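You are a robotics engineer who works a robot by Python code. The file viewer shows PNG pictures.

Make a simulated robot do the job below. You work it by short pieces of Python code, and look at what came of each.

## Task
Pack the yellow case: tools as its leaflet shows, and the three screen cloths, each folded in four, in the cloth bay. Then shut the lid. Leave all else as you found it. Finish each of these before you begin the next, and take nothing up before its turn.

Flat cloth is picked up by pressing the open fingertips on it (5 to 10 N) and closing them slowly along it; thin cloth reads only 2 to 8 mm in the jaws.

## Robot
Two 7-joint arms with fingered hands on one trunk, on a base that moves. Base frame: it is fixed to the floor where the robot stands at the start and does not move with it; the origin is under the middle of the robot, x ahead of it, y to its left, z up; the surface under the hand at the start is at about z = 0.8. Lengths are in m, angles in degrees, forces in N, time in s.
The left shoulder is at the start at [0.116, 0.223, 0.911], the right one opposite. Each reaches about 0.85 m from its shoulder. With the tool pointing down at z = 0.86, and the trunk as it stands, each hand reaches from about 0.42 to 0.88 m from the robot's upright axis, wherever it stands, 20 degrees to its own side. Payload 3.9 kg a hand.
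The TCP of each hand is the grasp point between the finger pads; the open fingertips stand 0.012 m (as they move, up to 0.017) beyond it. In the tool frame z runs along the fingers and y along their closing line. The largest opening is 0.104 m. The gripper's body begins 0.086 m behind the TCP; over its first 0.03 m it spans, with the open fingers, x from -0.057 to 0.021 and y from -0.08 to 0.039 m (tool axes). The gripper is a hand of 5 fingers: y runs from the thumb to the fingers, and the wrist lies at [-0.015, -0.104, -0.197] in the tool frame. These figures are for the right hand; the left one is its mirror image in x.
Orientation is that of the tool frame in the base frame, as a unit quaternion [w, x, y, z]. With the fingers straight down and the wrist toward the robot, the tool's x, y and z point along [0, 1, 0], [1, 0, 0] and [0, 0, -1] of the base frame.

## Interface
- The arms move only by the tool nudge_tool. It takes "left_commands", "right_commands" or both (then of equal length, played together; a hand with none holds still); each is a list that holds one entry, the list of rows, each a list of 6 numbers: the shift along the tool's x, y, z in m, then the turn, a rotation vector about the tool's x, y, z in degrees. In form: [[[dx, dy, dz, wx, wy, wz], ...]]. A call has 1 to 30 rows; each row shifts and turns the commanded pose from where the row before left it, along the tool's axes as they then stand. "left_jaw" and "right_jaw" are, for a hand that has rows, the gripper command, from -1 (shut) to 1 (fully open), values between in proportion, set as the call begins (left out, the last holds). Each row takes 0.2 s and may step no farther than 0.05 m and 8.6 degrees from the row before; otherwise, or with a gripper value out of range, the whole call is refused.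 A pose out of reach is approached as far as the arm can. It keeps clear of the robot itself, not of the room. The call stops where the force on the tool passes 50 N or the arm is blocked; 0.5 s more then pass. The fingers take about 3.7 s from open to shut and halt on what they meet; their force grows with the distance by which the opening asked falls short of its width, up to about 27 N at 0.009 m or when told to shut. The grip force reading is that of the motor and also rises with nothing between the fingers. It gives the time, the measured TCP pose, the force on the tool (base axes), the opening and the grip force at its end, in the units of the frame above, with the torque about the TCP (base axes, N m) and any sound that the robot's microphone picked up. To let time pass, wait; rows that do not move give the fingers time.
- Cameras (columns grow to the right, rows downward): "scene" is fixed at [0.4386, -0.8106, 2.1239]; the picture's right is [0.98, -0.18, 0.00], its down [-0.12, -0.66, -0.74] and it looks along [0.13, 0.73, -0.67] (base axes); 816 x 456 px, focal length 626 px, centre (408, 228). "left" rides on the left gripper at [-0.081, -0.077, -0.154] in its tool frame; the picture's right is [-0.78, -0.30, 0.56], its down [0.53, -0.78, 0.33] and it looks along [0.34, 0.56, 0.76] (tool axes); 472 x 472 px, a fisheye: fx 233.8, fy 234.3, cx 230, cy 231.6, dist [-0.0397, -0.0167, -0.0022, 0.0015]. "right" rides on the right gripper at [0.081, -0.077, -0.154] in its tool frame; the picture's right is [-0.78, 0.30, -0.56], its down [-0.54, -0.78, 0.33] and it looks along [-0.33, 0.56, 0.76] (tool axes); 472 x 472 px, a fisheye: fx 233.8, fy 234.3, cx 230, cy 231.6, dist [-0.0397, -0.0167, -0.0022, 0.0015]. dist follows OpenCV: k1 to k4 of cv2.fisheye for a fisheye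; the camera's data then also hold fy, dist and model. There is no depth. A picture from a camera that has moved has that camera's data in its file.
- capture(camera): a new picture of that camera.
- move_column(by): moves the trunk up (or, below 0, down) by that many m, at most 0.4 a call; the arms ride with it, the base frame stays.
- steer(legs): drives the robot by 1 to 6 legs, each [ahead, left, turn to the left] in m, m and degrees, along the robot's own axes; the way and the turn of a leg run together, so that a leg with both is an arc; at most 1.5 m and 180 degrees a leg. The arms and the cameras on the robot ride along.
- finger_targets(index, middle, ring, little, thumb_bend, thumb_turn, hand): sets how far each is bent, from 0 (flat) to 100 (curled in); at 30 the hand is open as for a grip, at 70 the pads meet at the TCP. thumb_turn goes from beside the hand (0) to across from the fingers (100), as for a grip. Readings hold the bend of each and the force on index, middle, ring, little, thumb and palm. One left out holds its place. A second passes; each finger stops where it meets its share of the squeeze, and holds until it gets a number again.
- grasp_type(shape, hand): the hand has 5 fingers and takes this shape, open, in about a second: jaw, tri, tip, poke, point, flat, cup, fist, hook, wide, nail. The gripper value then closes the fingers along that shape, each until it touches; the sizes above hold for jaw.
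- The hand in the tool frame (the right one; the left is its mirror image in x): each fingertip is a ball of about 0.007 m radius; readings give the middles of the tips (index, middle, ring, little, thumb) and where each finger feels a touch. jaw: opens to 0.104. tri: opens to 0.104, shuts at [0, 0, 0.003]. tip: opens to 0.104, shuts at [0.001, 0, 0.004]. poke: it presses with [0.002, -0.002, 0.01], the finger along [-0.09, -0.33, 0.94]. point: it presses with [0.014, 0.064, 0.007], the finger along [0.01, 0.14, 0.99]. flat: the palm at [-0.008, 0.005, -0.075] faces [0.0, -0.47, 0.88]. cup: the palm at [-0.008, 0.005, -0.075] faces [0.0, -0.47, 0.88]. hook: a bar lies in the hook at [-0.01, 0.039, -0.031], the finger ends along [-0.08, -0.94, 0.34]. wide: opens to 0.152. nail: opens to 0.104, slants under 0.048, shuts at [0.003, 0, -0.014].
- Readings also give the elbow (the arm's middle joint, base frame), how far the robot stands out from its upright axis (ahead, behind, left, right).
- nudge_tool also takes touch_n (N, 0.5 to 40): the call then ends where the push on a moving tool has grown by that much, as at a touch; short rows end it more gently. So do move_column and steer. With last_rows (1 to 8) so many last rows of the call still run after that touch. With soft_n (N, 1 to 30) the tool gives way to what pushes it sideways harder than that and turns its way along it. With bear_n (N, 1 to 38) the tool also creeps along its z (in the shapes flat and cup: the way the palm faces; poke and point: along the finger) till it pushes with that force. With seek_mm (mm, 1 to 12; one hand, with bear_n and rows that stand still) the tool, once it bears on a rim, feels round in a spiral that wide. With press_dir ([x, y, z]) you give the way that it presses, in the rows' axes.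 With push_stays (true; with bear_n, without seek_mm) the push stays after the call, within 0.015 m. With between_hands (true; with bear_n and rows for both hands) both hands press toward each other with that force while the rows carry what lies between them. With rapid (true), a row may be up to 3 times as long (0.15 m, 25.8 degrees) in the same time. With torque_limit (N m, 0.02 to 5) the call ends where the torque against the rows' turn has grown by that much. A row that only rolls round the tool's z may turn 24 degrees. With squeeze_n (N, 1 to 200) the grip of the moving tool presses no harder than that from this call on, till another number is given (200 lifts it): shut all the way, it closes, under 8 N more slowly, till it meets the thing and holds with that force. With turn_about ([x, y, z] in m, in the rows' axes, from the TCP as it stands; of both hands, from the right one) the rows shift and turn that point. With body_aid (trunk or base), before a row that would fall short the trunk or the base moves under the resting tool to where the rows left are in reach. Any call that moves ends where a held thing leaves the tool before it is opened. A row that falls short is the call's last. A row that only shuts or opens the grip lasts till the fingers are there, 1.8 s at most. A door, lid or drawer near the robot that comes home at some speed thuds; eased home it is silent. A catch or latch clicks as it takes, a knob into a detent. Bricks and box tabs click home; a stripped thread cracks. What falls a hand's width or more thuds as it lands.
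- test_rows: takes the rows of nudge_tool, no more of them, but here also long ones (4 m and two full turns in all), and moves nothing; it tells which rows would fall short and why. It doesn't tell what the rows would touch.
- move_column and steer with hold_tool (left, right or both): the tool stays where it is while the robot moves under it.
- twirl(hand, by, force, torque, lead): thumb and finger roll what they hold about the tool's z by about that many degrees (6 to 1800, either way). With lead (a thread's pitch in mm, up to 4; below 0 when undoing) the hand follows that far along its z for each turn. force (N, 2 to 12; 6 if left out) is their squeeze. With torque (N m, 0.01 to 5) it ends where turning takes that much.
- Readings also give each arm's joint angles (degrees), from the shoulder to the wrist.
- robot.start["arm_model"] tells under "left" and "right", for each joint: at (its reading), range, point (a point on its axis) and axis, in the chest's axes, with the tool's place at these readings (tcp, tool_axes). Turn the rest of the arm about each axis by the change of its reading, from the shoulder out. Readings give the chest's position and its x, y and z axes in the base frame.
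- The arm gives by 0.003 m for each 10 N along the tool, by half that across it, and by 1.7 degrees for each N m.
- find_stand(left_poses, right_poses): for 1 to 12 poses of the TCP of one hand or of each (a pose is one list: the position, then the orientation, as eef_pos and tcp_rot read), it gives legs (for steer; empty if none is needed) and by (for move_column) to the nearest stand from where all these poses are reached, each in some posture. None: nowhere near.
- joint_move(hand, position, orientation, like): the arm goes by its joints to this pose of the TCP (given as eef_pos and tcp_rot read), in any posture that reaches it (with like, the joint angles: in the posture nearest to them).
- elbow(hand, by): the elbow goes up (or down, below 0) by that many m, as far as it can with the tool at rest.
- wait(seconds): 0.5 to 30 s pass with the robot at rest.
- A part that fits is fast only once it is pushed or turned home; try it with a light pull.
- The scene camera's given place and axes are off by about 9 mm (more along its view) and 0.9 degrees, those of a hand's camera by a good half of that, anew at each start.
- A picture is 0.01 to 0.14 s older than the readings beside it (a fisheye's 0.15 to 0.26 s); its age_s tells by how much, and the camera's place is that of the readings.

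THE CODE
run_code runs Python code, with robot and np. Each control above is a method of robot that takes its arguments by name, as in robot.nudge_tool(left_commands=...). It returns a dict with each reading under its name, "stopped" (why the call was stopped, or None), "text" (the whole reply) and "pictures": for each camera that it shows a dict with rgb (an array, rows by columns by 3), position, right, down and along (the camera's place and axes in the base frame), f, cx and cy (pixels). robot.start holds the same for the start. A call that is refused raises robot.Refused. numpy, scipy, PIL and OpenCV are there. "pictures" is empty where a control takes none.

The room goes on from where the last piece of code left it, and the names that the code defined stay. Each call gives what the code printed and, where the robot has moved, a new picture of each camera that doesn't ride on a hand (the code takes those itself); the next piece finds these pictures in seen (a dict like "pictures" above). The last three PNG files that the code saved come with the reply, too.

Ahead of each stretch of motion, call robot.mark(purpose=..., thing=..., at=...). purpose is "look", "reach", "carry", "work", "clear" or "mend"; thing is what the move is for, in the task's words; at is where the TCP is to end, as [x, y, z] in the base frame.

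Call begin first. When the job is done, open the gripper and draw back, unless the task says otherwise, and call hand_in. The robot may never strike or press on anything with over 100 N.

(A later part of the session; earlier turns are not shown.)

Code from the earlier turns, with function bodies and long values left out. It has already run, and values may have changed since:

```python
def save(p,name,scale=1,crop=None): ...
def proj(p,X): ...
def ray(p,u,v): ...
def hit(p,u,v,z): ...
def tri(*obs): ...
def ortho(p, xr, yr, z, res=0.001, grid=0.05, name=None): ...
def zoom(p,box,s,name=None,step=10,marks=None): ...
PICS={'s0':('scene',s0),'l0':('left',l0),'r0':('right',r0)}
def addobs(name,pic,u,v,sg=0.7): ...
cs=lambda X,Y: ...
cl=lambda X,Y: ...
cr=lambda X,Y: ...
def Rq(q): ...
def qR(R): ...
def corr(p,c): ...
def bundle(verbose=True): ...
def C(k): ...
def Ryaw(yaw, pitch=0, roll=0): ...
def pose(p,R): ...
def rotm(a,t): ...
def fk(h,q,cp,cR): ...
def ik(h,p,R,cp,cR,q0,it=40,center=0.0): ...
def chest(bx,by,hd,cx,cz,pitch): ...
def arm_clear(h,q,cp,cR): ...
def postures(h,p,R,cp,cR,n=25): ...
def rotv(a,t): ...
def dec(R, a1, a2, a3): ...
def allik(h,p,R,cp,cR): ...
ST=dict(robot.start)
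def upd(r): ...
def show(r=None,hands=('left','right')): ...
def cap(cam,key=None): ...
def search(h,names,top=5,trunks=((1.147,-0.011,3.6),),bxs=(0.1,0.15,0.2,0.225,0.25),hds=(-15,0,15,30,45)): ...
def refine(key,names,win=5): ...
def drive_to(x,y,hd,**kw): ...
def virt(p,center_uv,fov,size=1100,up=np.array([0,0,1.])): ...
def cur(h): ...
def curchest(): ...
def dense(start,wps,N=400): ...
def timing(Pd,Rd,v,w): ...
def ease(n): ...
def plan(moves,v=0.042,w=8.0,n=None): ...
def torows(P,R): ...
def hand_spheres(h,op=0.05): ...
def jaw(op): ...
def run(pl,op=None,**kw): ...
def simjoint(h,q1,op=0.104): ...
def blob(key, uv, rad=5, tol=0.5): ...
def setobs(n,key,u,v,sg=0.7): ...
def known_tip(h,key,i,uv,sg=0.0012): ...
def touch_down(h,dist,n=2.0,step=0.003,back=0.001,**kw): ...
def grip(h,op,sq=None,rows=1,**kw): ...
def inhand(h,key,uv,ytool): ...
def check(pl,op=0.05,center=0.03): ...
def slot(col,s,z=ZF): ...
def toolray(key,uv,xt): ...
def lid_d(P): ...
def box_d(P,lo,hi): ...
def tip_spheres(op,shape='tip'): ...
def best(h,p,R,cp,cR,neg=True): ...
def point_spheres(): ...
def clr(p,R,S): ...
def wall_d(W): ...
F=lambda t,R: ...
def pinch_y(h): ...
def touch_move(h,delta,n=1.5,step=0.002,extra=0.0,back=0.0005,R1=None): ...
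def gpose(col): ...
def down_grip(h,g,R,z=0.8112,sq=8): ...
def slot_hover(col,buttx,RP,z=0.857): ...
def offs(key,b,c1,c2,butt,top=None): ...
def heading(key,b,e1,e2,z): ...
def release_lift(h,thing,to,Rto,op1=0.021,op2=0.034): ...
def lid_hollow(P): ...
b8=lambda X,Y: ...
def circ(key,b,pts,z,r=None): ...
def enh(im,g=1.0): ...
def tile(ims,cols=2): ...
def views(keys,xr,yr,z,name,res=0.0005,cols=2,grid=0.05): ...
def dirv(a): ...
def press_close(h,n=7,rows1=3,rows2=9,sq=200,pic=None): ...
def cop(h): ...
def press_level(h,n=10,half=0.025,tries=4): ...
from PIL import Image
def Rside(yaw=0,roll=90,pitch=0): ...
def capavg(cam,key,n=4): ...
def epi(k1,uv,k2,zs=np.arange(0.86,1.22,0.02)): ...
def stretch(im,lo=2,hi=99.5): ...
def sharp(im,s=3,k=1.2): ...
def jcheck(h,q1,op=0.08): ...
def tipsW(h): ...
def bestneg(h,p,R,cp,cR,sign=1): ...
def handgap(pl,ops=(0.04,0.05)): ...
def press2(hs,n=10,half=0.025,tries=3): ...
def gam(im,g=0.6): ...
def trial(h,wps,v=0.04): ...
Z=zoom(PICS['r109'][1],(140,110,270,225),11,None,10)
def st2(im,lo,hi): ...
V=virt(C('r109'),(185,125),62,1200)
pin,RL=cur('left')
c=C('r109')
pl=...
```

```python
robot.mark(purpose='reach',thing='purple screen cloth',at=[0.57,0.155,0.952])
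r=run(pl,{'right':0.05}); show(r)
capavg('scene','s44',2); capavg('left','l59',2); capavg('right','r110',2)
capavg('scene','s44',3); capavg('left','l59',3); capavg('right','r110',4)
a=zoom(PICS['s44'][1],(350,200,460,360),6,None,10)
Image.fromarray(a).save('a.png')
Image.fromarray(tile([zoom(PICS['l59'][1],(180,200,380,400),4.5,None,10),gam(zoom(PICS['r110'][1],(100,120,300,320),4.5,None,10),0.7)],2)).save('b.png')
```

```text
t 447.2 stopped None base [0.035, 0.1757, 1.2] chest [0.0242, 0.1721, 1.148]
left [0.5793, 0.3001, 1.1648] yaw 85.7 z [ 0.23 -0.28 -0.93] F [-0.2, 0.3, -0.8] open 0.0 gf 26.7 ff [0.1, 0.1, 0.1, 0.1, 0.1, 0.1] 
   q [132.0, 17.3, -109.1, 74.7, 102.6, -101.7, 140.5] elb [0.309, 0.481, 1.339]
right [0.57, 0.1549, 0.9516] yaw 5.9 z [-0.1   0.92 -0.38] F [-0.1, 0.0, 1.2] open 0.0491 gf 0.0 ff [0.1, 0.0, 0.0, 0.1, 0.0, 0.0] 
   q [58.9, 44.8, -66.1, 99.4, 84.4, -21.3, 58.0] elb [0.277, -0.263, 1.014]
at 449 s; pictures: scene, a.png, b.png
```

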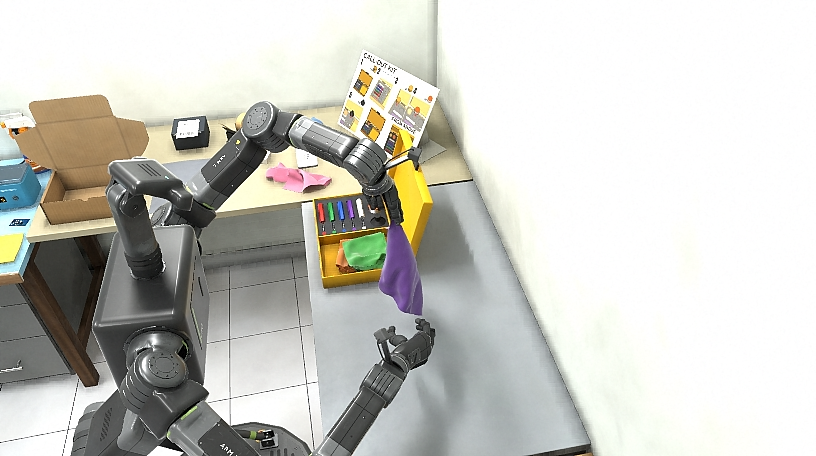

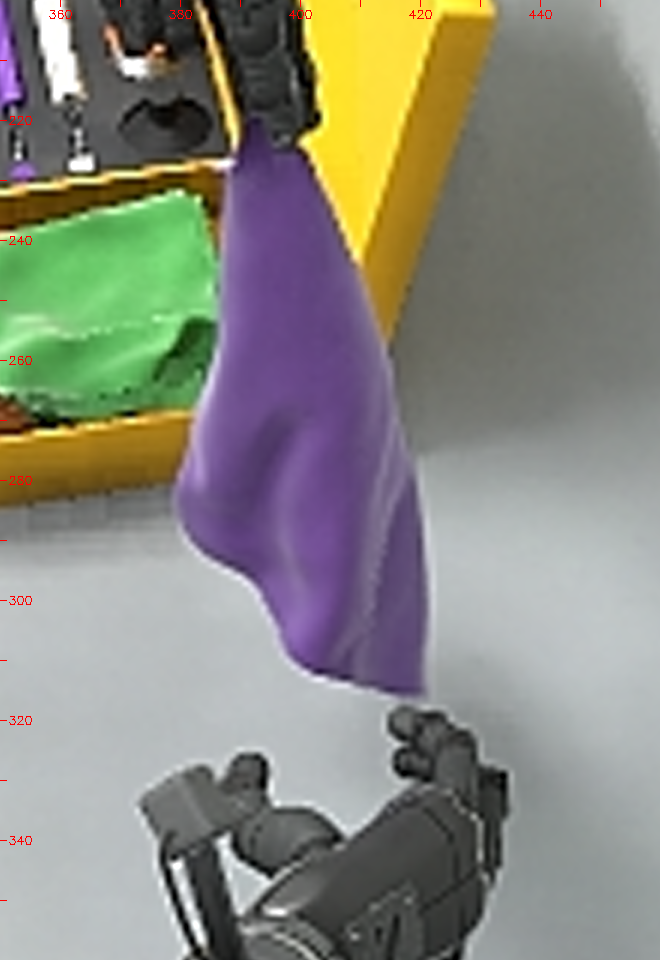

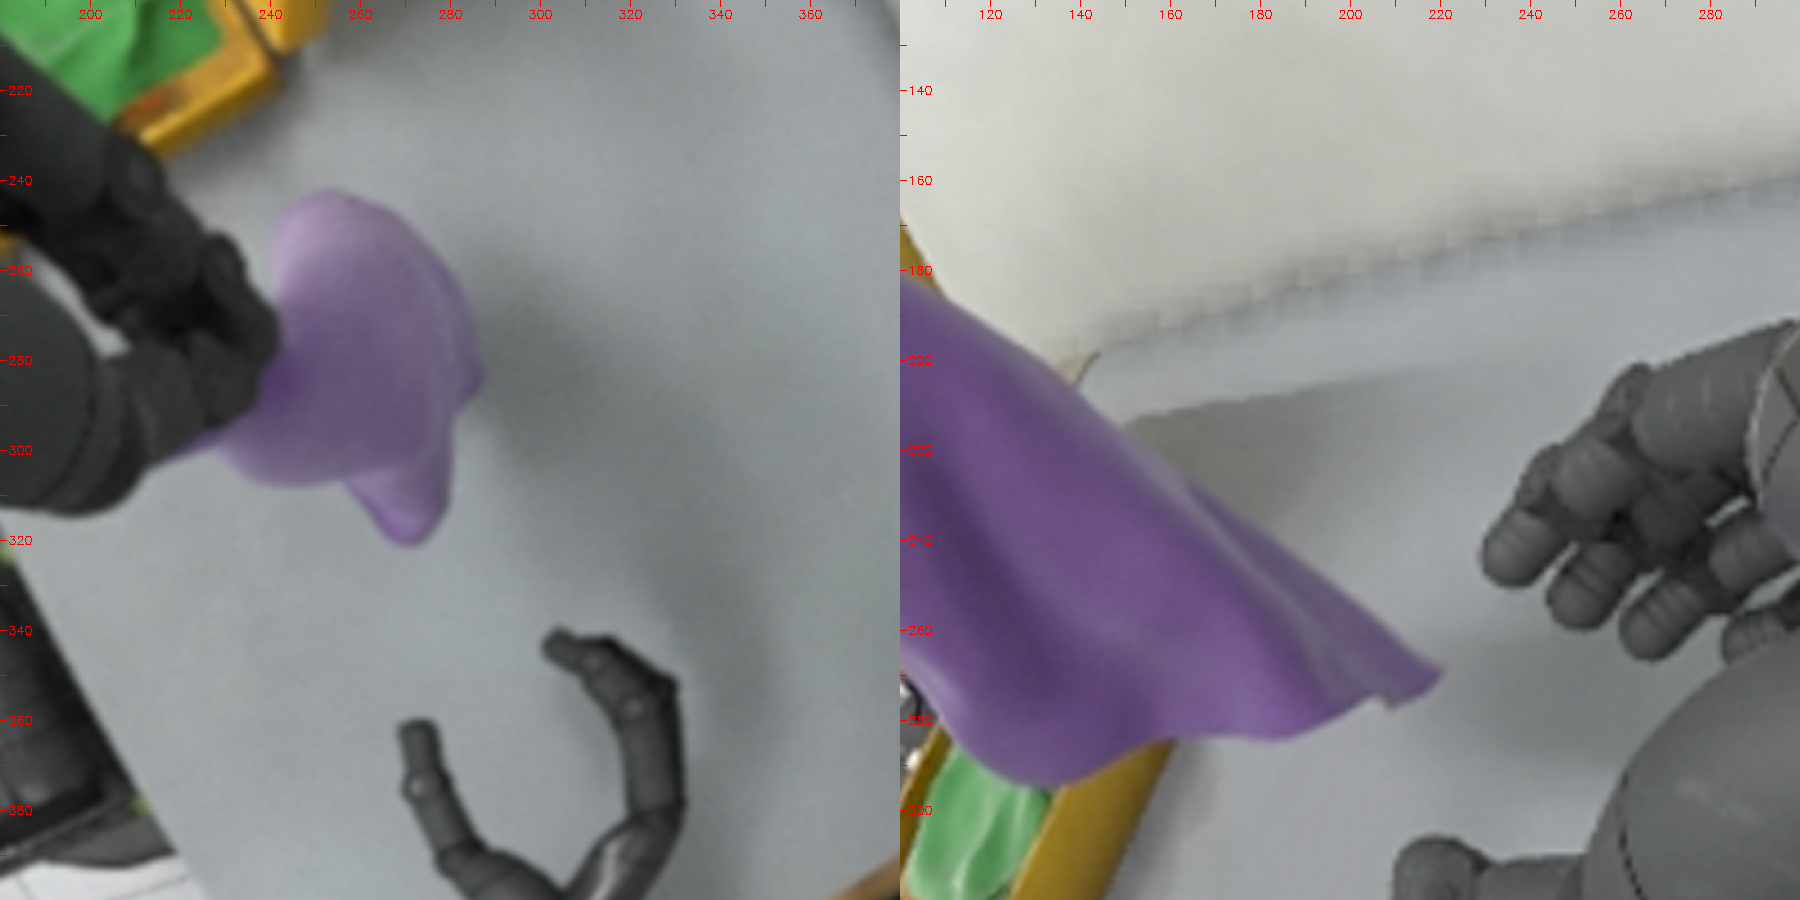

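```python
capavg('scene','s44',3); capavg('left','l59',3); capavg('right','r110',4)
pin=cur('left')[0]
for nm,o in dict(L1=[('s44',402,312),('r110',186,284),('l59',271,321)],B=[('s44',421,316),('r110',221,268),('l59',287,283)],mid=[('s44',392,297),('r110',160,284)],L2=[('s44',380,288),('r110',127,294)]).items():
    X,e=tri(*[(C(k),u,v) for k,u,v in o]); print(nm,X.round(3),np.round(e,4),'d',np.linalg.norm(X-pin).round(3))
c=C('l59')
for uv,z in (((257,306),0.95),((264,315),0.94),((271,321),0.935),((278,315),0.93),((280,305),0.925),((280,295),0.91)):
    print(uv,hit(c,*uv,z).round(3))
print(tipsW('right')); print([proj(c,t).round(1) for t in tipsW('right')])
```

```text
L1 [0.567 0.225 0.931] [0.0069 0.006  0.001 ] d 0.246
B [0.627 0.274 0.846] [0.0033 0.002  0.0034] d 0.324
mid [0.555 0.27  0.935] [0.0001 0.0001] d 0.233
L2 [0.526 0.281 0.962] [0.0012 0.0012] d 0.21
(257, 306) [0.559 0.263 0.95 ]
(264, 315) [0.562 0.242 0.94 ]
(271, 321) [0.567 0.226 0.935]
(278, 315) [0.583 0.23  0.93 ]
(280, 305) [0.594 0.244 0.925]
(280, 295) [0.602 0.26  0.91 ]
[[0.60182111 0.16389451 0.95489332]
 [0.60195766 0.15755174 0.93933599]
 [0.60195806 0.1480519  0.92592208]
 [0.6058429  0.13166847 0.91560454]
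 [0.5375386  0.15365722 0.95097328]]
[array([303.8, 343.2]), array([304.8, 343.9]), array([306.4, 346.3]), array([311.3, 350.7]), array([273.1, 363.2])]
at 451 s; pictures: none, as the robot has not moved
```

```python
pl=plan({'right':[(np.array([0.573,0.20,0.951]),Ryaw(-3,2,70)),(np.array([0.576,0.255,0.951]),Ryaw(-7,2,71))]},v=0.02,w=4)
if check(pl,0.05):
    robot.mark(purpose='reach',thing='purple screen cloth',at=[0.576,0.255,0.951])
    r=run(pl); show(r,('right',))
    capavg('scene','s45',2); capavg('left','l60',2); capavg('right','r111',3)
    a=zoom(PICS['s45'][1],(350,200,460,360),6,None,10)
    Image.fromarray(a).save('a.png')
    Image.fromarray(tile([zoom(PICS['l60'][1],(180,200,380,400),4.5,None,10),gam(zoom(PICS['r111'][1],(120,170,320,370),4.5,None,10),0.7)],2)).save('b.png')
```

```text
right rows 7 ok True jmargin 41 arm-lid 0.309 hand-lid 0.200 (row 7) zmin 0.902 wall 0.320 elbz 0.92 q [44.0, 24.0, -52.0, 101.0, 30.0, -35.0, 96.0] elb [ 0.28 -0.16  0.92]
test: every row is in reach
t 453.7 stopped None base [0.035, 0.1757, 1.2] chest [0.0244, 0.1727, 1.147]
right [0.5759, 0.2543, 0.9515] yaw -5.0 z [ 0.08  0.94 -0.33] F [0.1, 0.0, 1.1] open 0.0494 gf 0.1 ff [0.1, 0.1, 0.1, 0.0, 0.0, 0.0] 
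   q [46.0, 24.4, -53.0, 101.6, 30.5, -34.6, 97.2] elb [0.284, -0.166, 0.928]
at 454 s; pictures: scene, a.png, b.png
```

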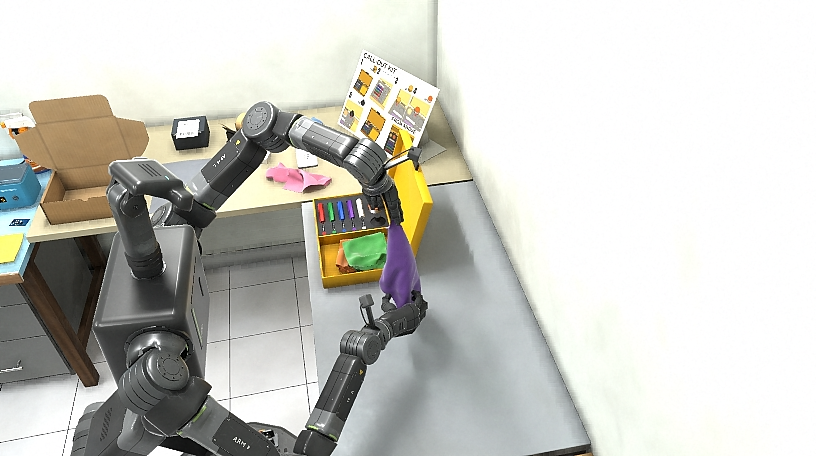

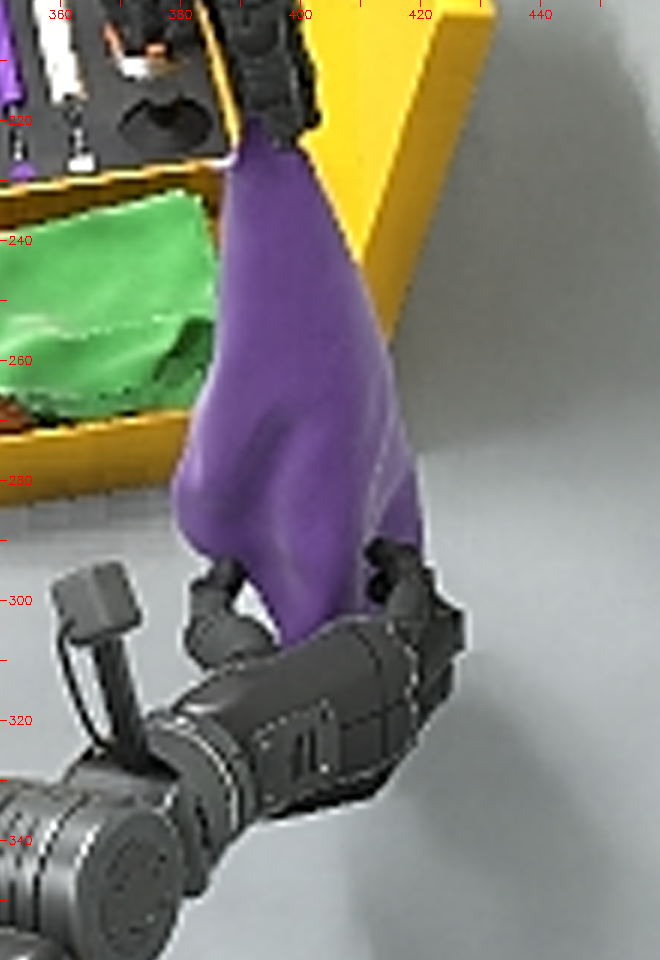

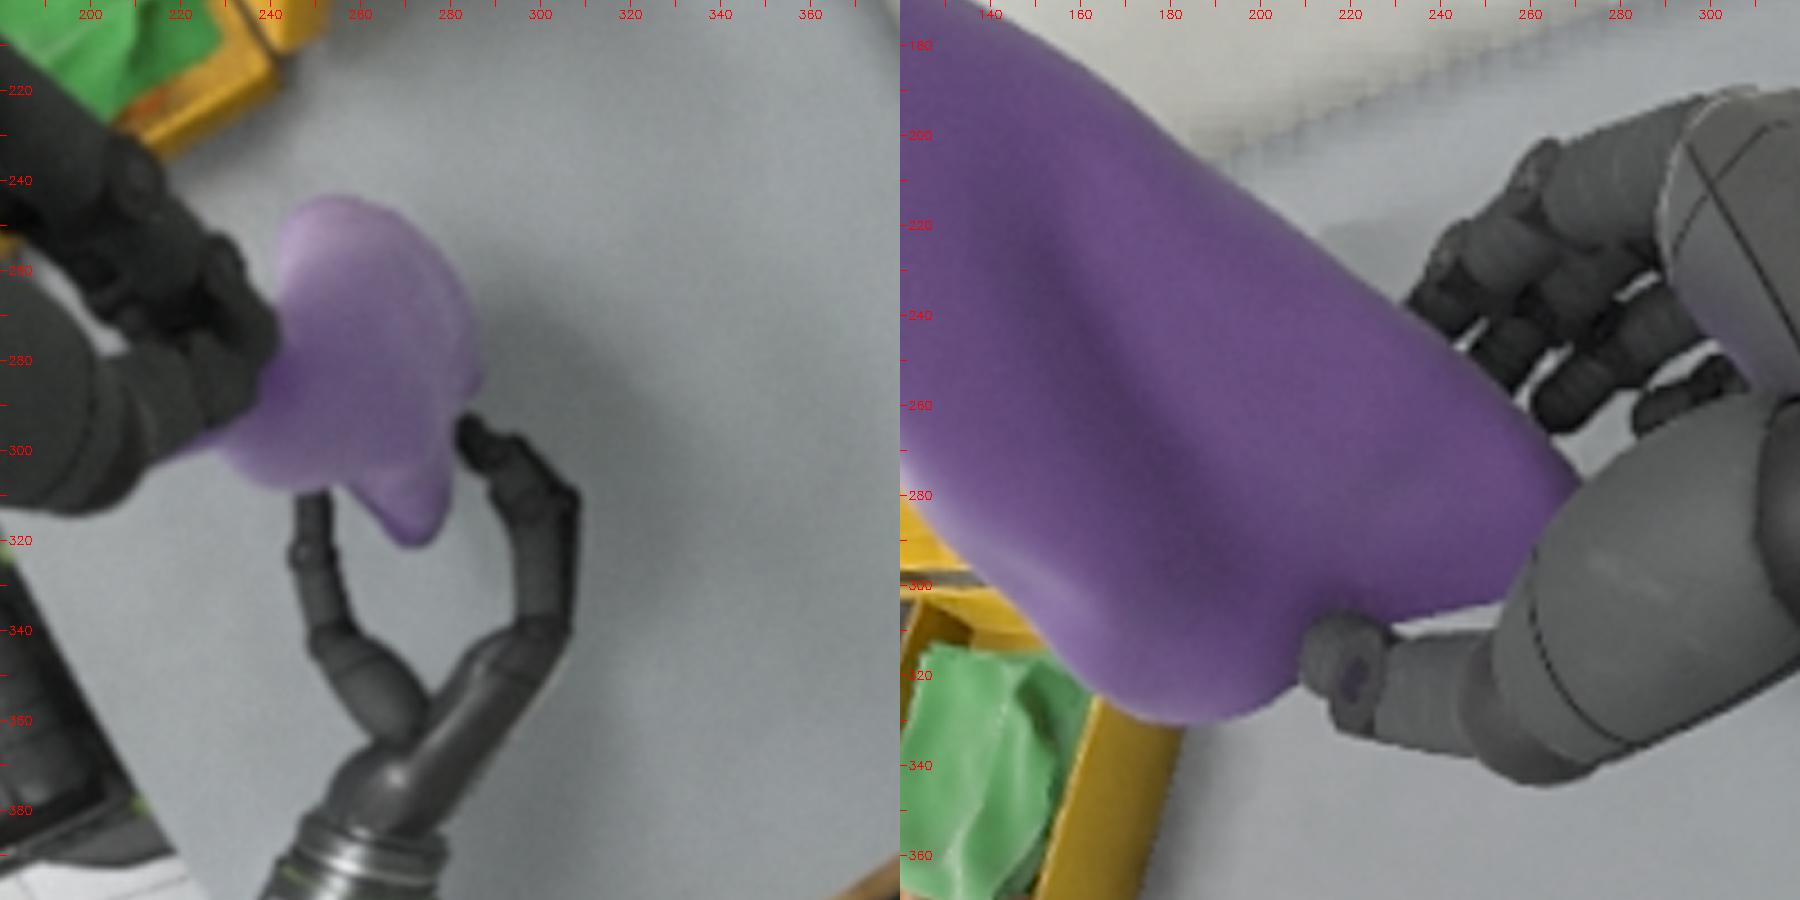

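```python
robot.mark(purpose='work',thing='purple screen cloth',at=[0.576,0.255,0.951])
r=upd(robot.nudge_tool(right_commands=[[[0,0,0,0,0,0]]*2],right_jaw=-1)); show(r,('right',))
if ST['right_opening']>0.008 or ST['right_grip_force']<15:
    r=upd(robot.nudge_tool(right_commands=[[[0,0,0,0,0,0]]*2],right_jaw=-1)); show(r,('right',))
pL,_=cur('left'); pR,_=cur('right'); print(np.linalg.norm(pL-pR))
# rotate the line between the hands from vertical to level
wl=[];wr=[]
d0=pR-pL; a0=np.arctan2(-d0[1],-d0[2])
for s in (0.25,0.5,0.75,1.0):
    a=a0+(np.pi/2-a0)*s; L=0.218-0.012*min(1,2*s)
    l=pL+(np.array([0.585,0.295,1.075])-pL)*s
    wl.append((l,Ryaw(90-50*s,16-8*s,-14+14*s))); wr.append((l+np.array([-0.003,-L*np.sin(a),-L*np.cos(a)]),Ryaw(-7+22*s,2,71-51*s)))
pl=plan({'left':wl,'right':wr},v=0.022,w=5)
print(check(pl,0.0),handgap(pl,(0,0)).round(3),np.linalg.norm(pl['left'][0]-pl['right'][0],axis=1).round(3))
capavg('right','r112',2); Image.fromarray(gam(zoom(PICS['r112'][1],(120,170,320,370),4.5,None,10),0.7)).save('b.png')
```

```text
t 456.8 stopped None base [0.035, 0.1757, 1.2] chest [0.0244, 0.1727, 1.147]
right [0.5758, 0.2543, 0.9514] yaw -4.9 z [ 0.08  0.94 -0.33] F [0.3, 0.0, 1.2] open 0.0 gf 26.7 ff [0.0, 0.0, 0.0, 0.0, 0.0, 0.1] 
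   q [46.0, 24.4, -53.0, 101.6, 30.5, -34.6, 97.2] elb [0.284, -0.166, 0.928]
0.21831651334702104
left rows 13 ok True jmargin 13 arm-lid 0.214 hand-lid 0.137 (row 13) zmin 1.062 wall 0.304 elbz 1.28 q [120.0, 21.0, -103.0, 82.0, 86.0, -94.0, 96.0] elb [0.34 0.5  1.28]
right rows 13 ok True jmargin 39 arm-lid 0.310 hand-lid 0.204 (row 0) zmin 0.903 wall 0.311 elbz 0.93 q [90.0, 39.0, -64.0, 95.0, 79.0, -76.0, 47.0] elb [ 0.34 -0.24  1.14]
test: every row is in reach
True [0.161 0.165 0.169 0.172 0.172 0.17  0.165 0.161 0.155 0.141 0.12  0.101
 0.088 0.082] [0.218 0.216 0.213 0.211 0.21  0.208 0.206 0.205 0.205 0.206 0.205 0.205
 0.206 0.206]
at 457 s; pictures: scene, b.png
```

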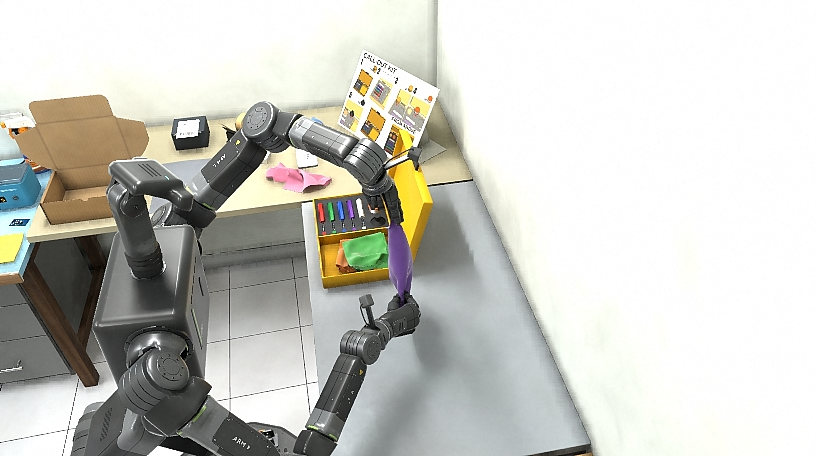

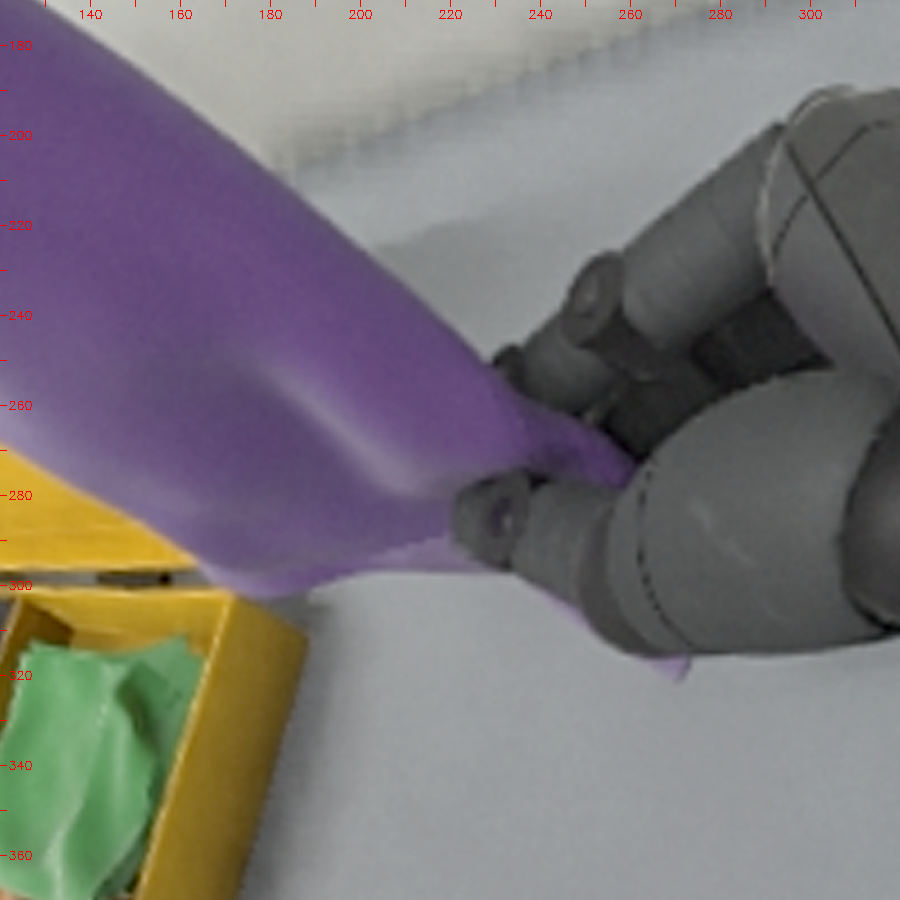

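```python
robot.mark(purpose='work',thing='purple screen cloth',at=wr[-1][0].round(3).tolist())
r=run(pl); show(r)
capavg('scene','s46',2); capavg('left','l61',2); capavg('right','r113',2)
capavg('scene','s46',3); capavg('left','l61',3); capavg('right','r113',3)
a=zoom(PICS['s46'][1],(340,220,470,380),6,None,10)
Image.fromarray(a).save('a.png')
Image.fromarray(tile([zoom(PICS['l61'][1],(0,0,472,472),2,None,20),gam(zoom(PICS['r113'][1],(0,0,472,472),2,None,20),0.7)],2)).save('b.png')
```

```text
t 460.3 stopped None base [0.035, 0.1757, 1.2] chest [0.025, 0.1723, 1.1465]
left [0.585, 0.2951, 1.0748] yaw 40.3 z [-0.11 -0.09 -0.99] F [0.7, -0.1, -0.2] open 0.0 gf 27.2 ff [0.1, 0.1, 0.0, 0.0, 0.0, 0.1] 
   q [124.3, 20.1, -110.2, 83.1, 90.7, -89.1, 97.1] elb [0.33, 0.497, 1.299]
right [0.581, 0.0883, 1.0746] yaw 15.2 z [-0.12  0.33 -0.94] F [0.2, 0.0, 0.3] open 0.0 gf 26.8 ff [0.0, 0.0, 0.0, 0.1, 0.0, 0.0] 
   q [90.7, 39.4, -65.0, 95.5, 79.3, -74.8, 47.9] elb [0.336, -0.238, 1.14]
at 461 s; pictures: scene, a.png, b.png
```

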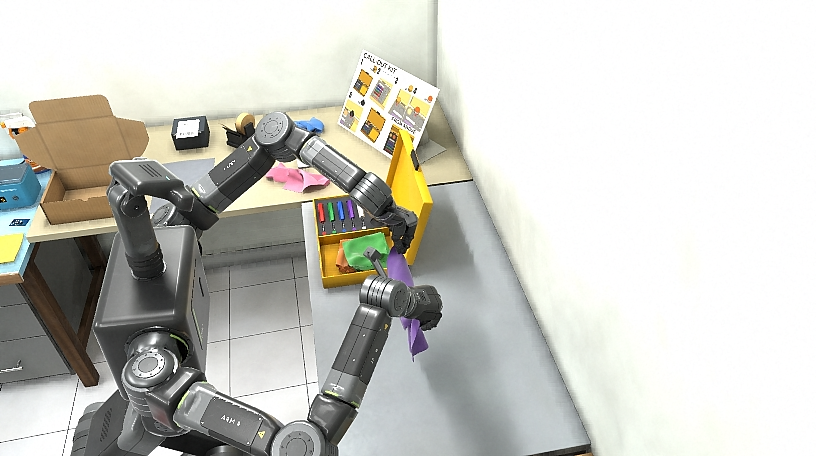

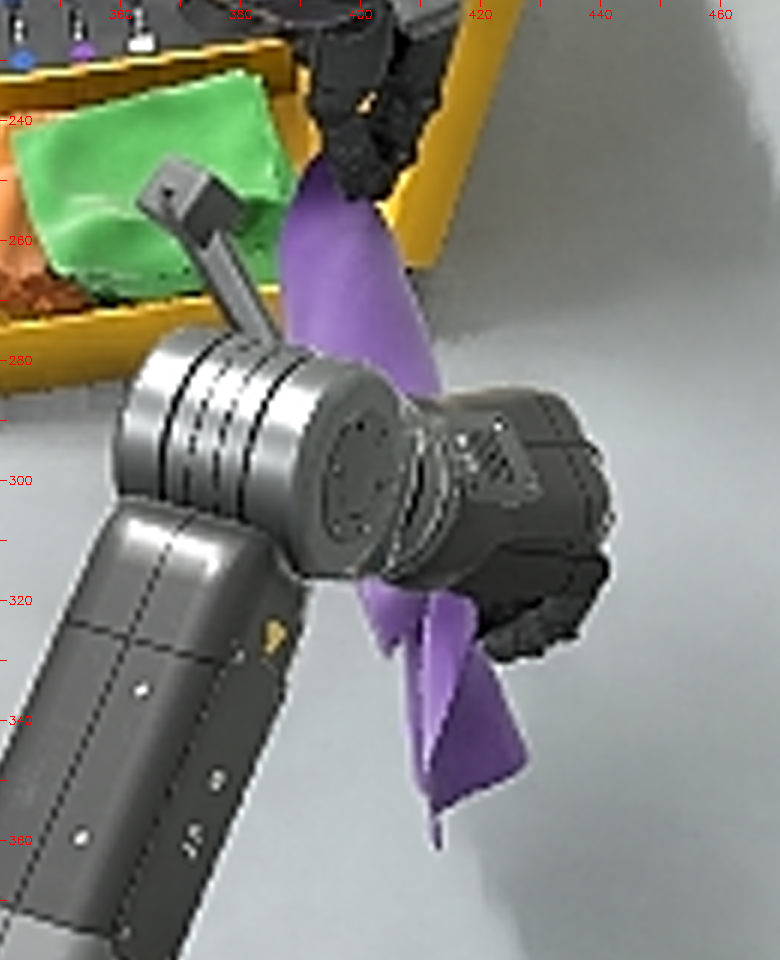

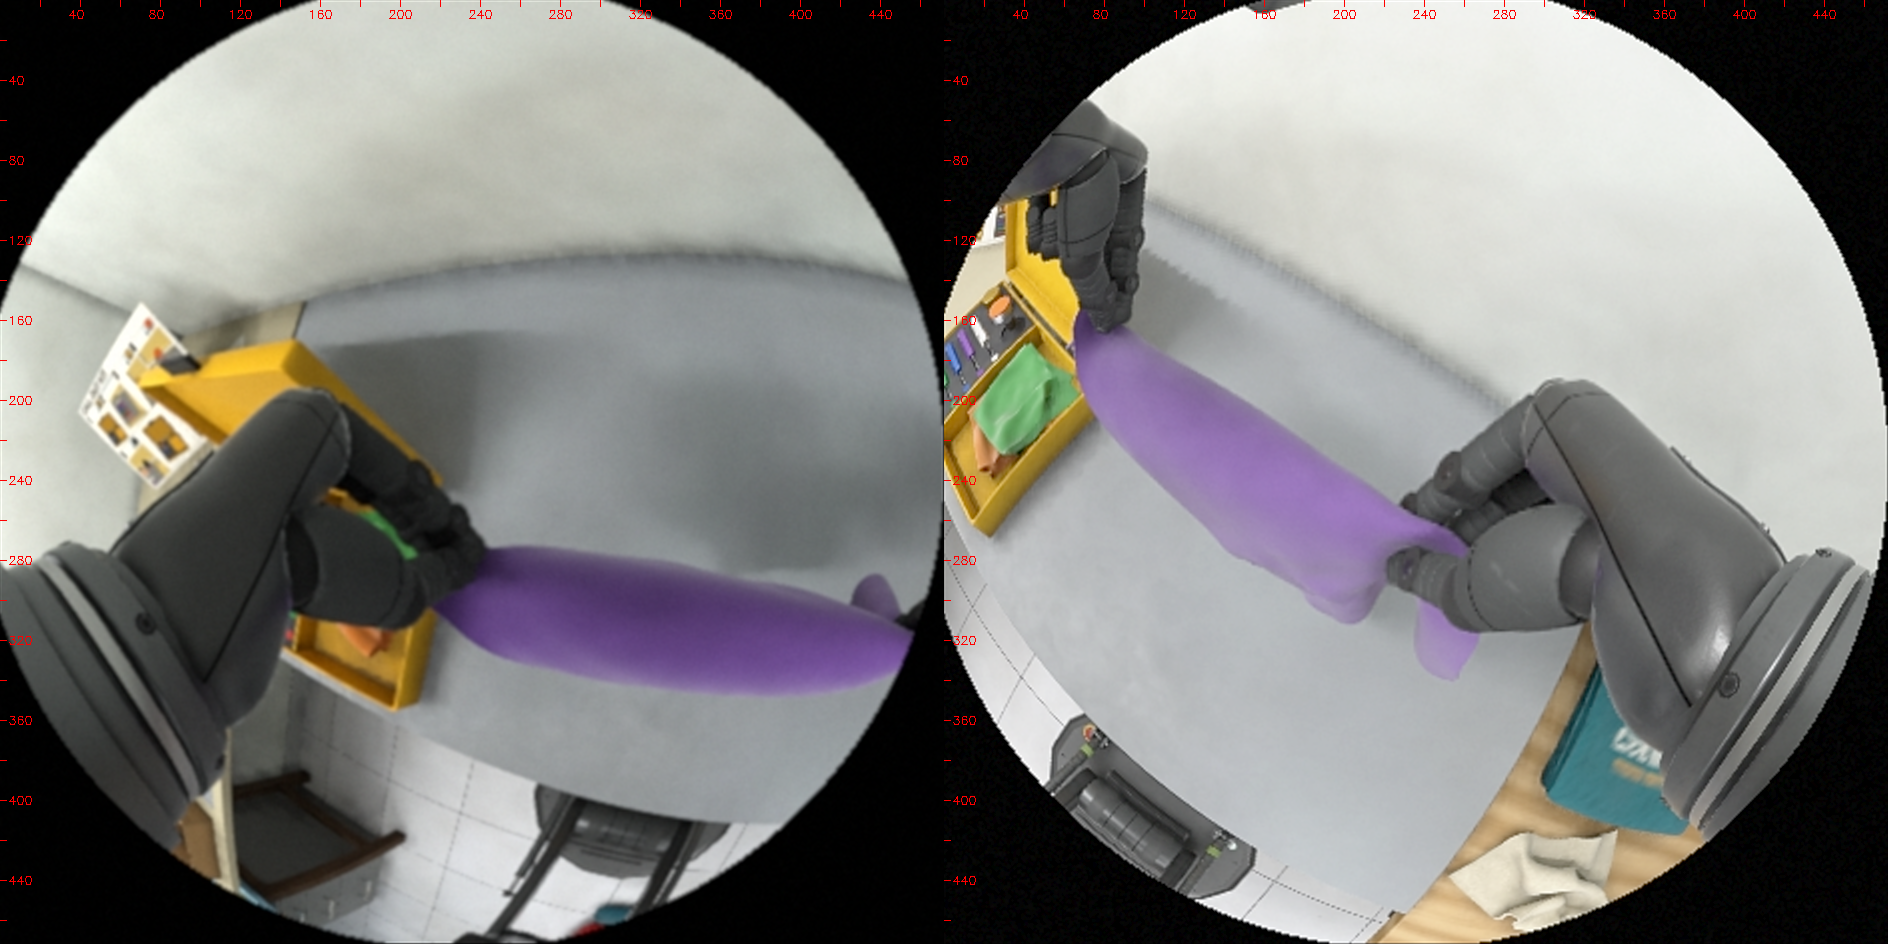

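```python
for nm,o in dict(Btip=[('s46',413,362),('r113',254,340)],lobe=[('s46',428,347),('l61',438,287)]).items():
    X,e=tri(*[(C(k),u,v) for k,u,v in o]); print(nm,X.round(3),np.round(e,4))
for z in (0.84,0.86,0.9,0.95,1.0): print(z,hit(C('s46'),405,330,z).round(3),hit(C('s46'),413,362,z).round(3))
for P in ([0.585,0.21,0.85],[0.585,0.25,0.86]): print([proj(C(k),np.array(P)).round() for k in ('s46','l61','r113')])
Image.fromarray(zoom(PICS['s46'][1],(385,305,440,370),14,None,10)).save('a.png')
```

```text
Btip [0.567 0.024 0.988] [0.0001 0.0001]
lobe [0.611 0.075 0.967] [0.0009 0.0009]
0.84 [0.581 0.236 0.84 ] [0.584 0.132 0.84 ]
0.86 [0.579 0.22  0.86 ] [0.582 0.118 0.86 ]
0.9 [0.574 0.187 0.9  ] [0.577 0.088 0.9  ]
0.95 [0.568 0.146 0.95 ] [0.571 0.052 0.95 ]
1.0 [0.563 0.106 1.   ] [0.566 0.015 1.   ]
[array([408., 335.]), array([341., 293.]), array([146., 271.])]
[array([406., 321.]), array([318., 289.]), array([129., 255.])]
at 461 s; pictures: a.png
```

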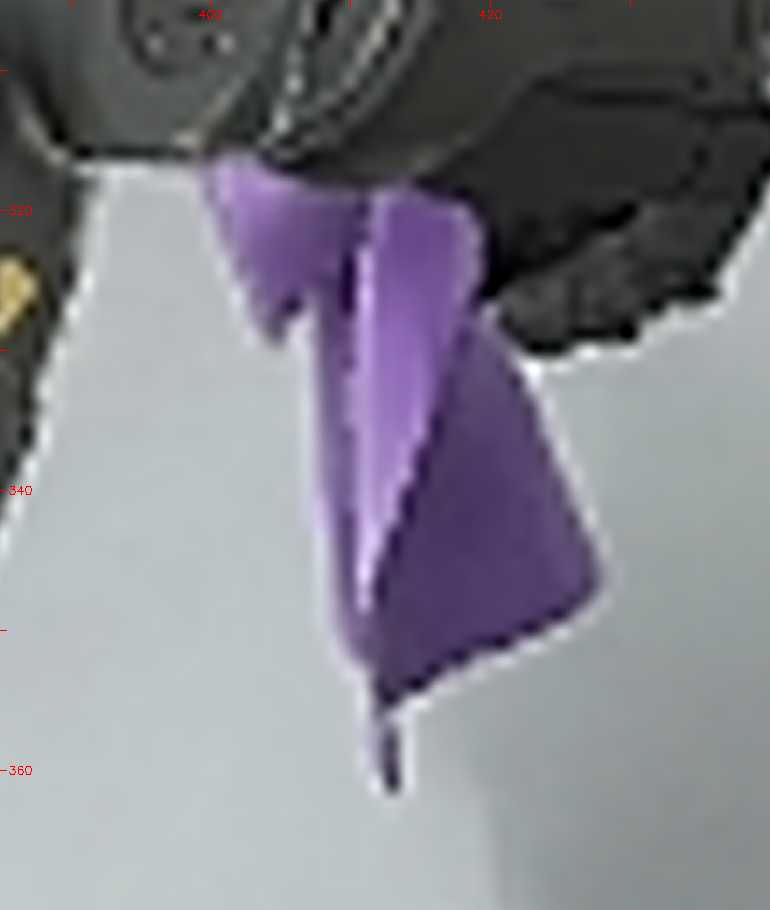

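```python
def pair(mid,yaw,L=0.205):
    d=dirv(90+yaw)[:2]*L/2; m=np.array(mid,float)
    return m+np.r_[d,0],m-np.r_[d,0]
way=[((0.612,0.178,1.058),-6),((0.612,0.178,1.035),-11),((0.565,0.20,0.998),-17),((0.51,0.225,0.945),-23),((0.468,0.245,0.905),-27),((0.44,0.258,0.885),-30)]
wl=[];wr=[]
for i,(m,yw) in enumerate(way):
    s=(i+1)/len(way); l,rr=pair(m,yw)
    wl.append((l,Ryaw(40-20*s,8-8*s,0))); wr.append((rr,Ryaw(15+0*s,2-2*s,20-10*s)))
pl=plan({'left':wl,'right':wr},v=0.02,w=5)
print(check(pl,0.0),handgap(pl,(0,0)).round(3),np.linalg.norm(pl['left'][0]-pl['right'][0],axis=1).round(3)); print(wl[-1][0],wr[-1][0])
```

```text
left rows 18 ok True jmargin 22 arm-lid 0.178 hand-lid 0.112 (row 10) zmin 0.873 wall 0.277 elbz 1.17 q [101.0, 42.0, -111.0, 122.0, 49.0, -82.0, 107.0] elb [0.31 0.6  1.17]
right rows 18 ok True jmargin 9 arm-lid 0.409 hand-lid 0.342 (row 16) zmin 0.871 wall 0.292 elbz 1.04 q [72.0, 33.0, -84.0, 135.0, 36.0, -87.0, 88.0] elb [ 0.34 -0.21  1.04]
test: every row is in reach
True [0.084 0.083 0.082 0.087 0.094 0.092 0.091 0.091 0.091 0.091 0.091 0.089
 0.087 0.085 0.083 0.08  0.077 0.074 0.072] [0.207 0.208 0.209 0.206 0.205 0.203 0.203 0.203 0.204 0.205 0.205 0.205
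 0.205 0.205 0.205 0.205 0.205 0.205 0.205]
[0.49125   0.3467676 0.885    ] [0.38875   0.1692324 0.885    ]
at 461 s; pictures: scene
```

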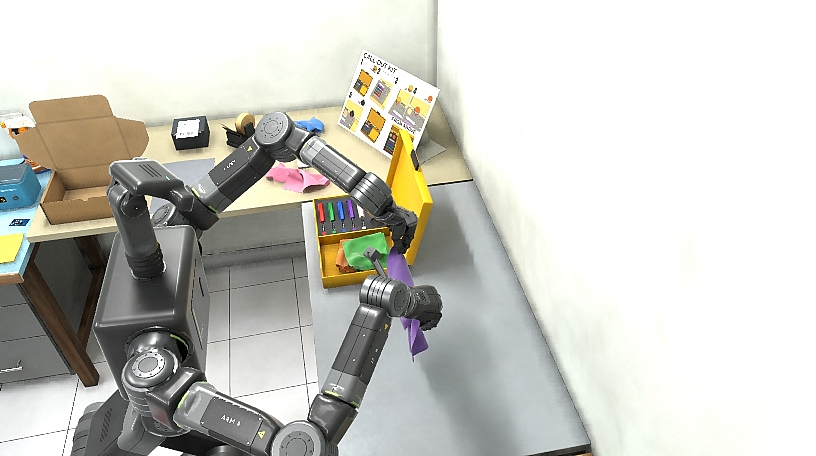

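```python
robot.mark(purpose='work',thing='purple screen cloth',at=wr[-1][0].round(3).tolist())
r=run(pl); show(r)
capavg('scene','s47',2); capavg('left','l62',2); capavg('right','r114',2)
capavg('scene','s47',3); capavg('left','l62',3); capavg('right','r114',3)
a=zoom(PICS['s47'][1],(310,240,470,400),6,None,10)
Image.fromarray(a).save('a.png')
Image.fromarray(tile([zoom(PICS['l62'][1],(0,0,472,472),2,None,20),gam(zoom(PICS['r114'][1],(0,0,472,472),2,None,20),0.8)],2)).save('b.png')
```

```text
t 465.1 stopped None base [0.035, 0.1757, 1.2] chest [0.024, 0.173, 1.1465]
left [0.4922, 0.3483, 0.885] yaw 20.2 z [ 0. -0. -1.] F [-0.3, -0.2, -0.2] open 0.0 gf 27.0 ff [0.1, 0.0, 0.1, 0.0, 0.1, 0.1] 
   q [112.9, 36.8, -125.4, 121.8, 52.8, -73.0, 114.2] elb [0.315, 0.585, 1.224]
right [0.3887, 0.1687, 0.8851] yaw 15.1 z [-0.04  0.17 -0.98] F [0.1, -0.1, 0.2] open 0.0 gf 27.1 ff [0.0, 0.0, 0.0, 0.1, 0.0, 0.1] 
   q [71.7, 32.7, -84.2, 134.6, 36.1, -86.1, 87.6] elb [0.337, -0.204, 1.04]
at 465 s; pictures: scene, a.png, b.png
```

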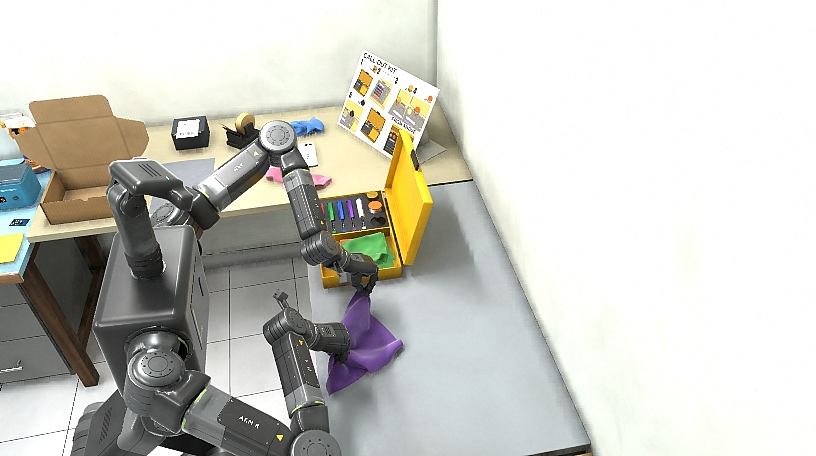

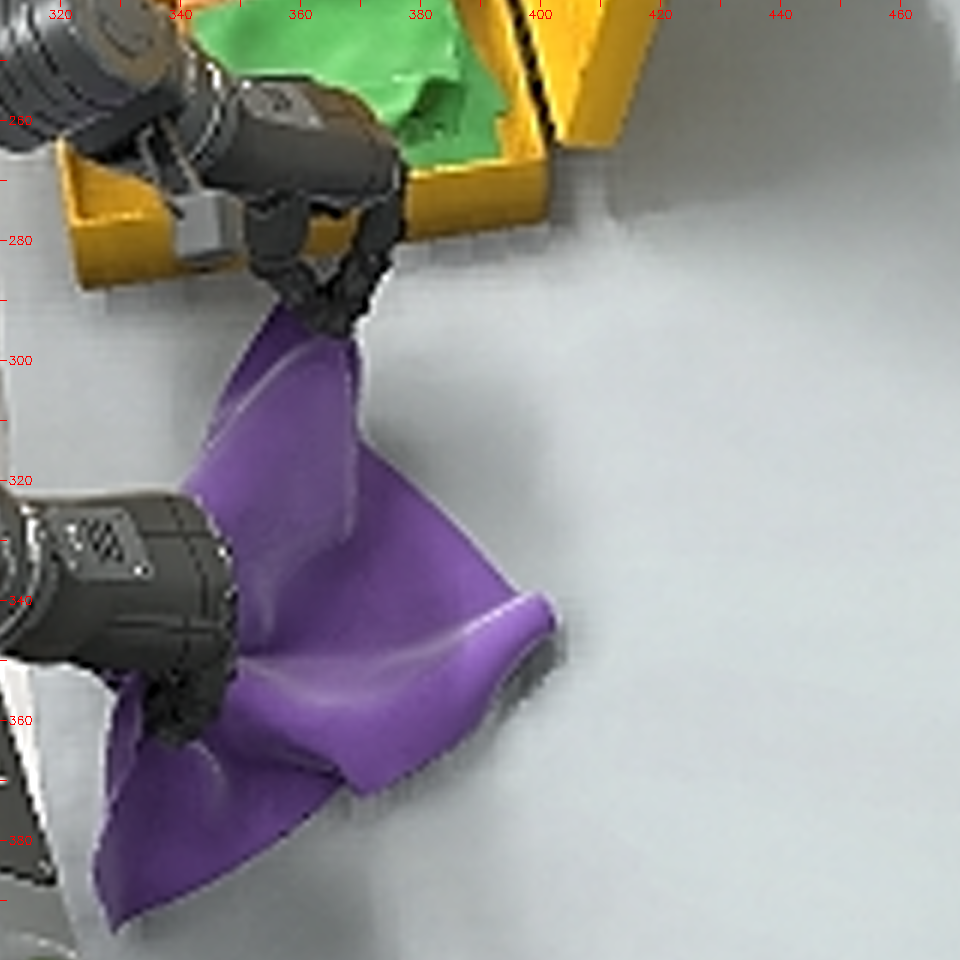

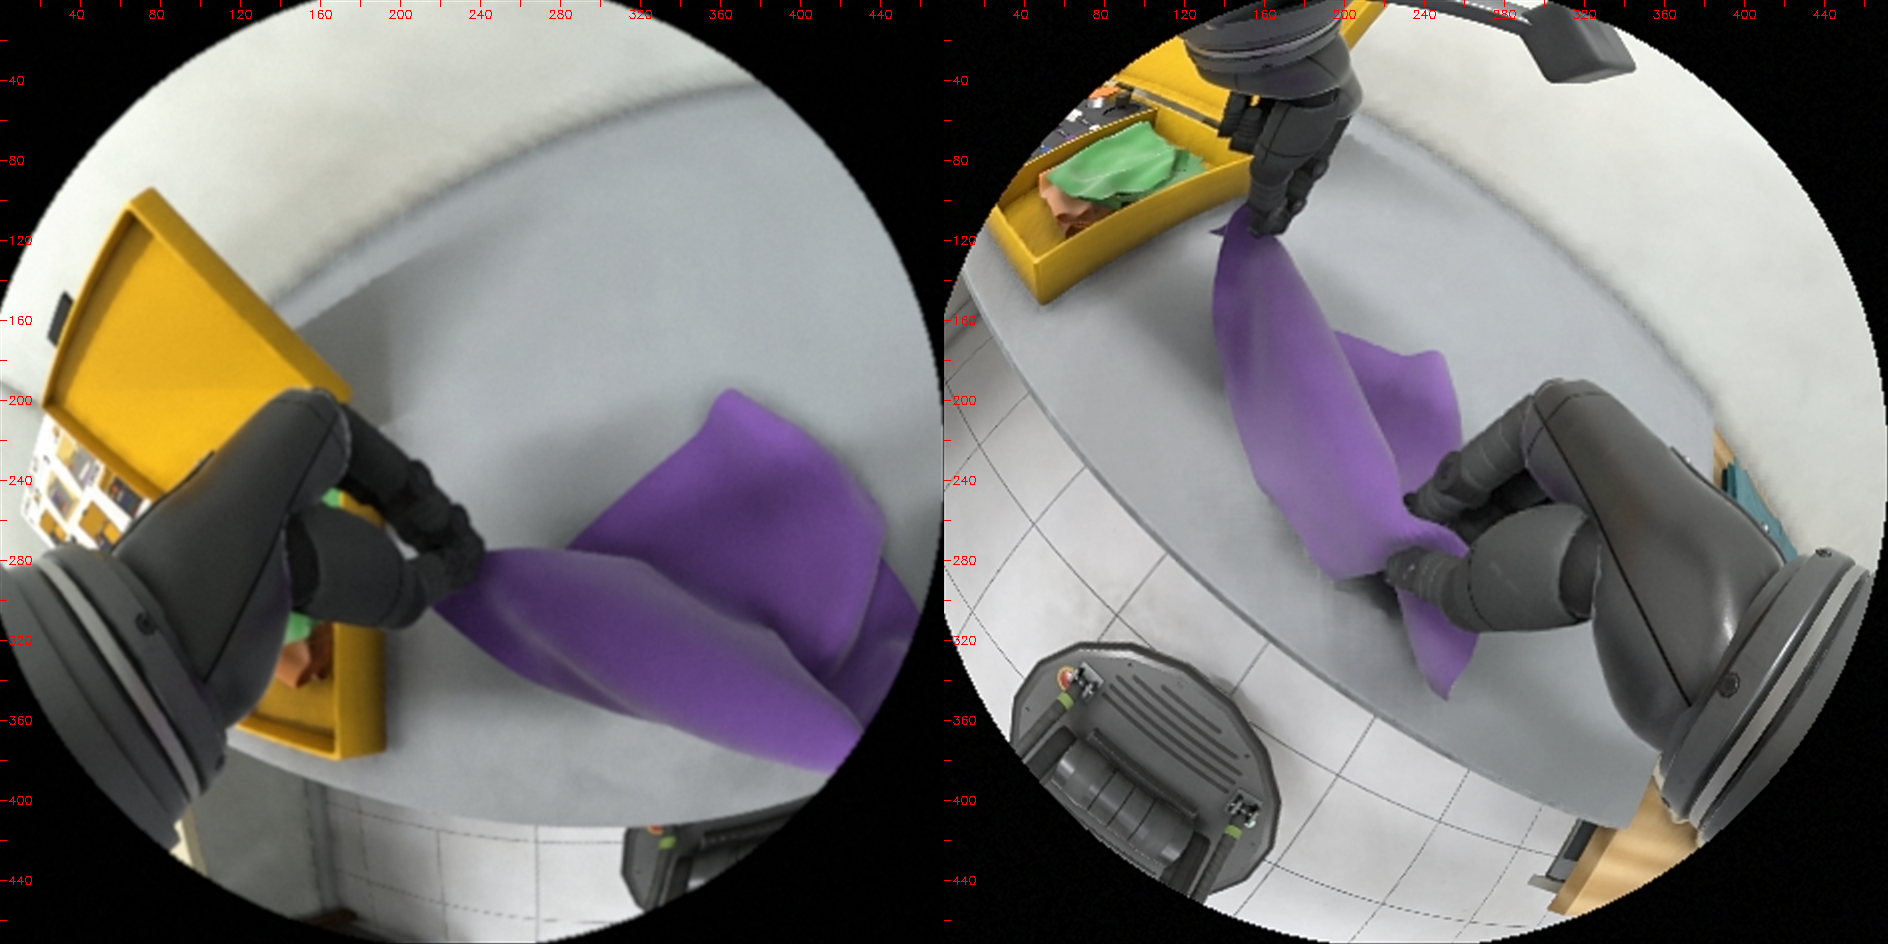

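```python
views(['s47','l62','r114'],(0.44,0.64),(0.08,0.32),0.805,'a.png',res=0.0004,cols=3,grid=0.02)
A=zoom(PICS['s47'][1],(360,320,415,380),11,None,10); B=zoom(PICS['l62'][1],(330,180,450,300),5.5,None,10); D=zoom(PICS['r114'][1],(205,160,270,225),10.16,None,10)
Image.fromarray(np.hstack([A[:660],B[:660],D[:660]])).save('b.png')
for nm,o in dict(tip=[('s47',402.5,344),('l62',366,194),('r114',249,176)],k1=[('s47',394,340),('l62',352,213),('r114',232,178)],k2=[('s47',370,373),('l62',442,262)]).items():
    X,e=tri(*[(C(k),u,v) for k,u,v in o]); print(nm,X.round(3),np.round(e,4),np.linalg.norm(X-cur('left')[0]).round(3))
```

```text
tip [0.571 0.216 0.814] [0.0032 0.0016 0.0042] 0.17
k1 [0.553 0.236 0.808] [0.0031 0.0036 0.0009] 0.149
k2 [0.478 0.143 0.807] [0.0016 0.0016] 0.22
at 465 s; pictures: a.png, b.png
```

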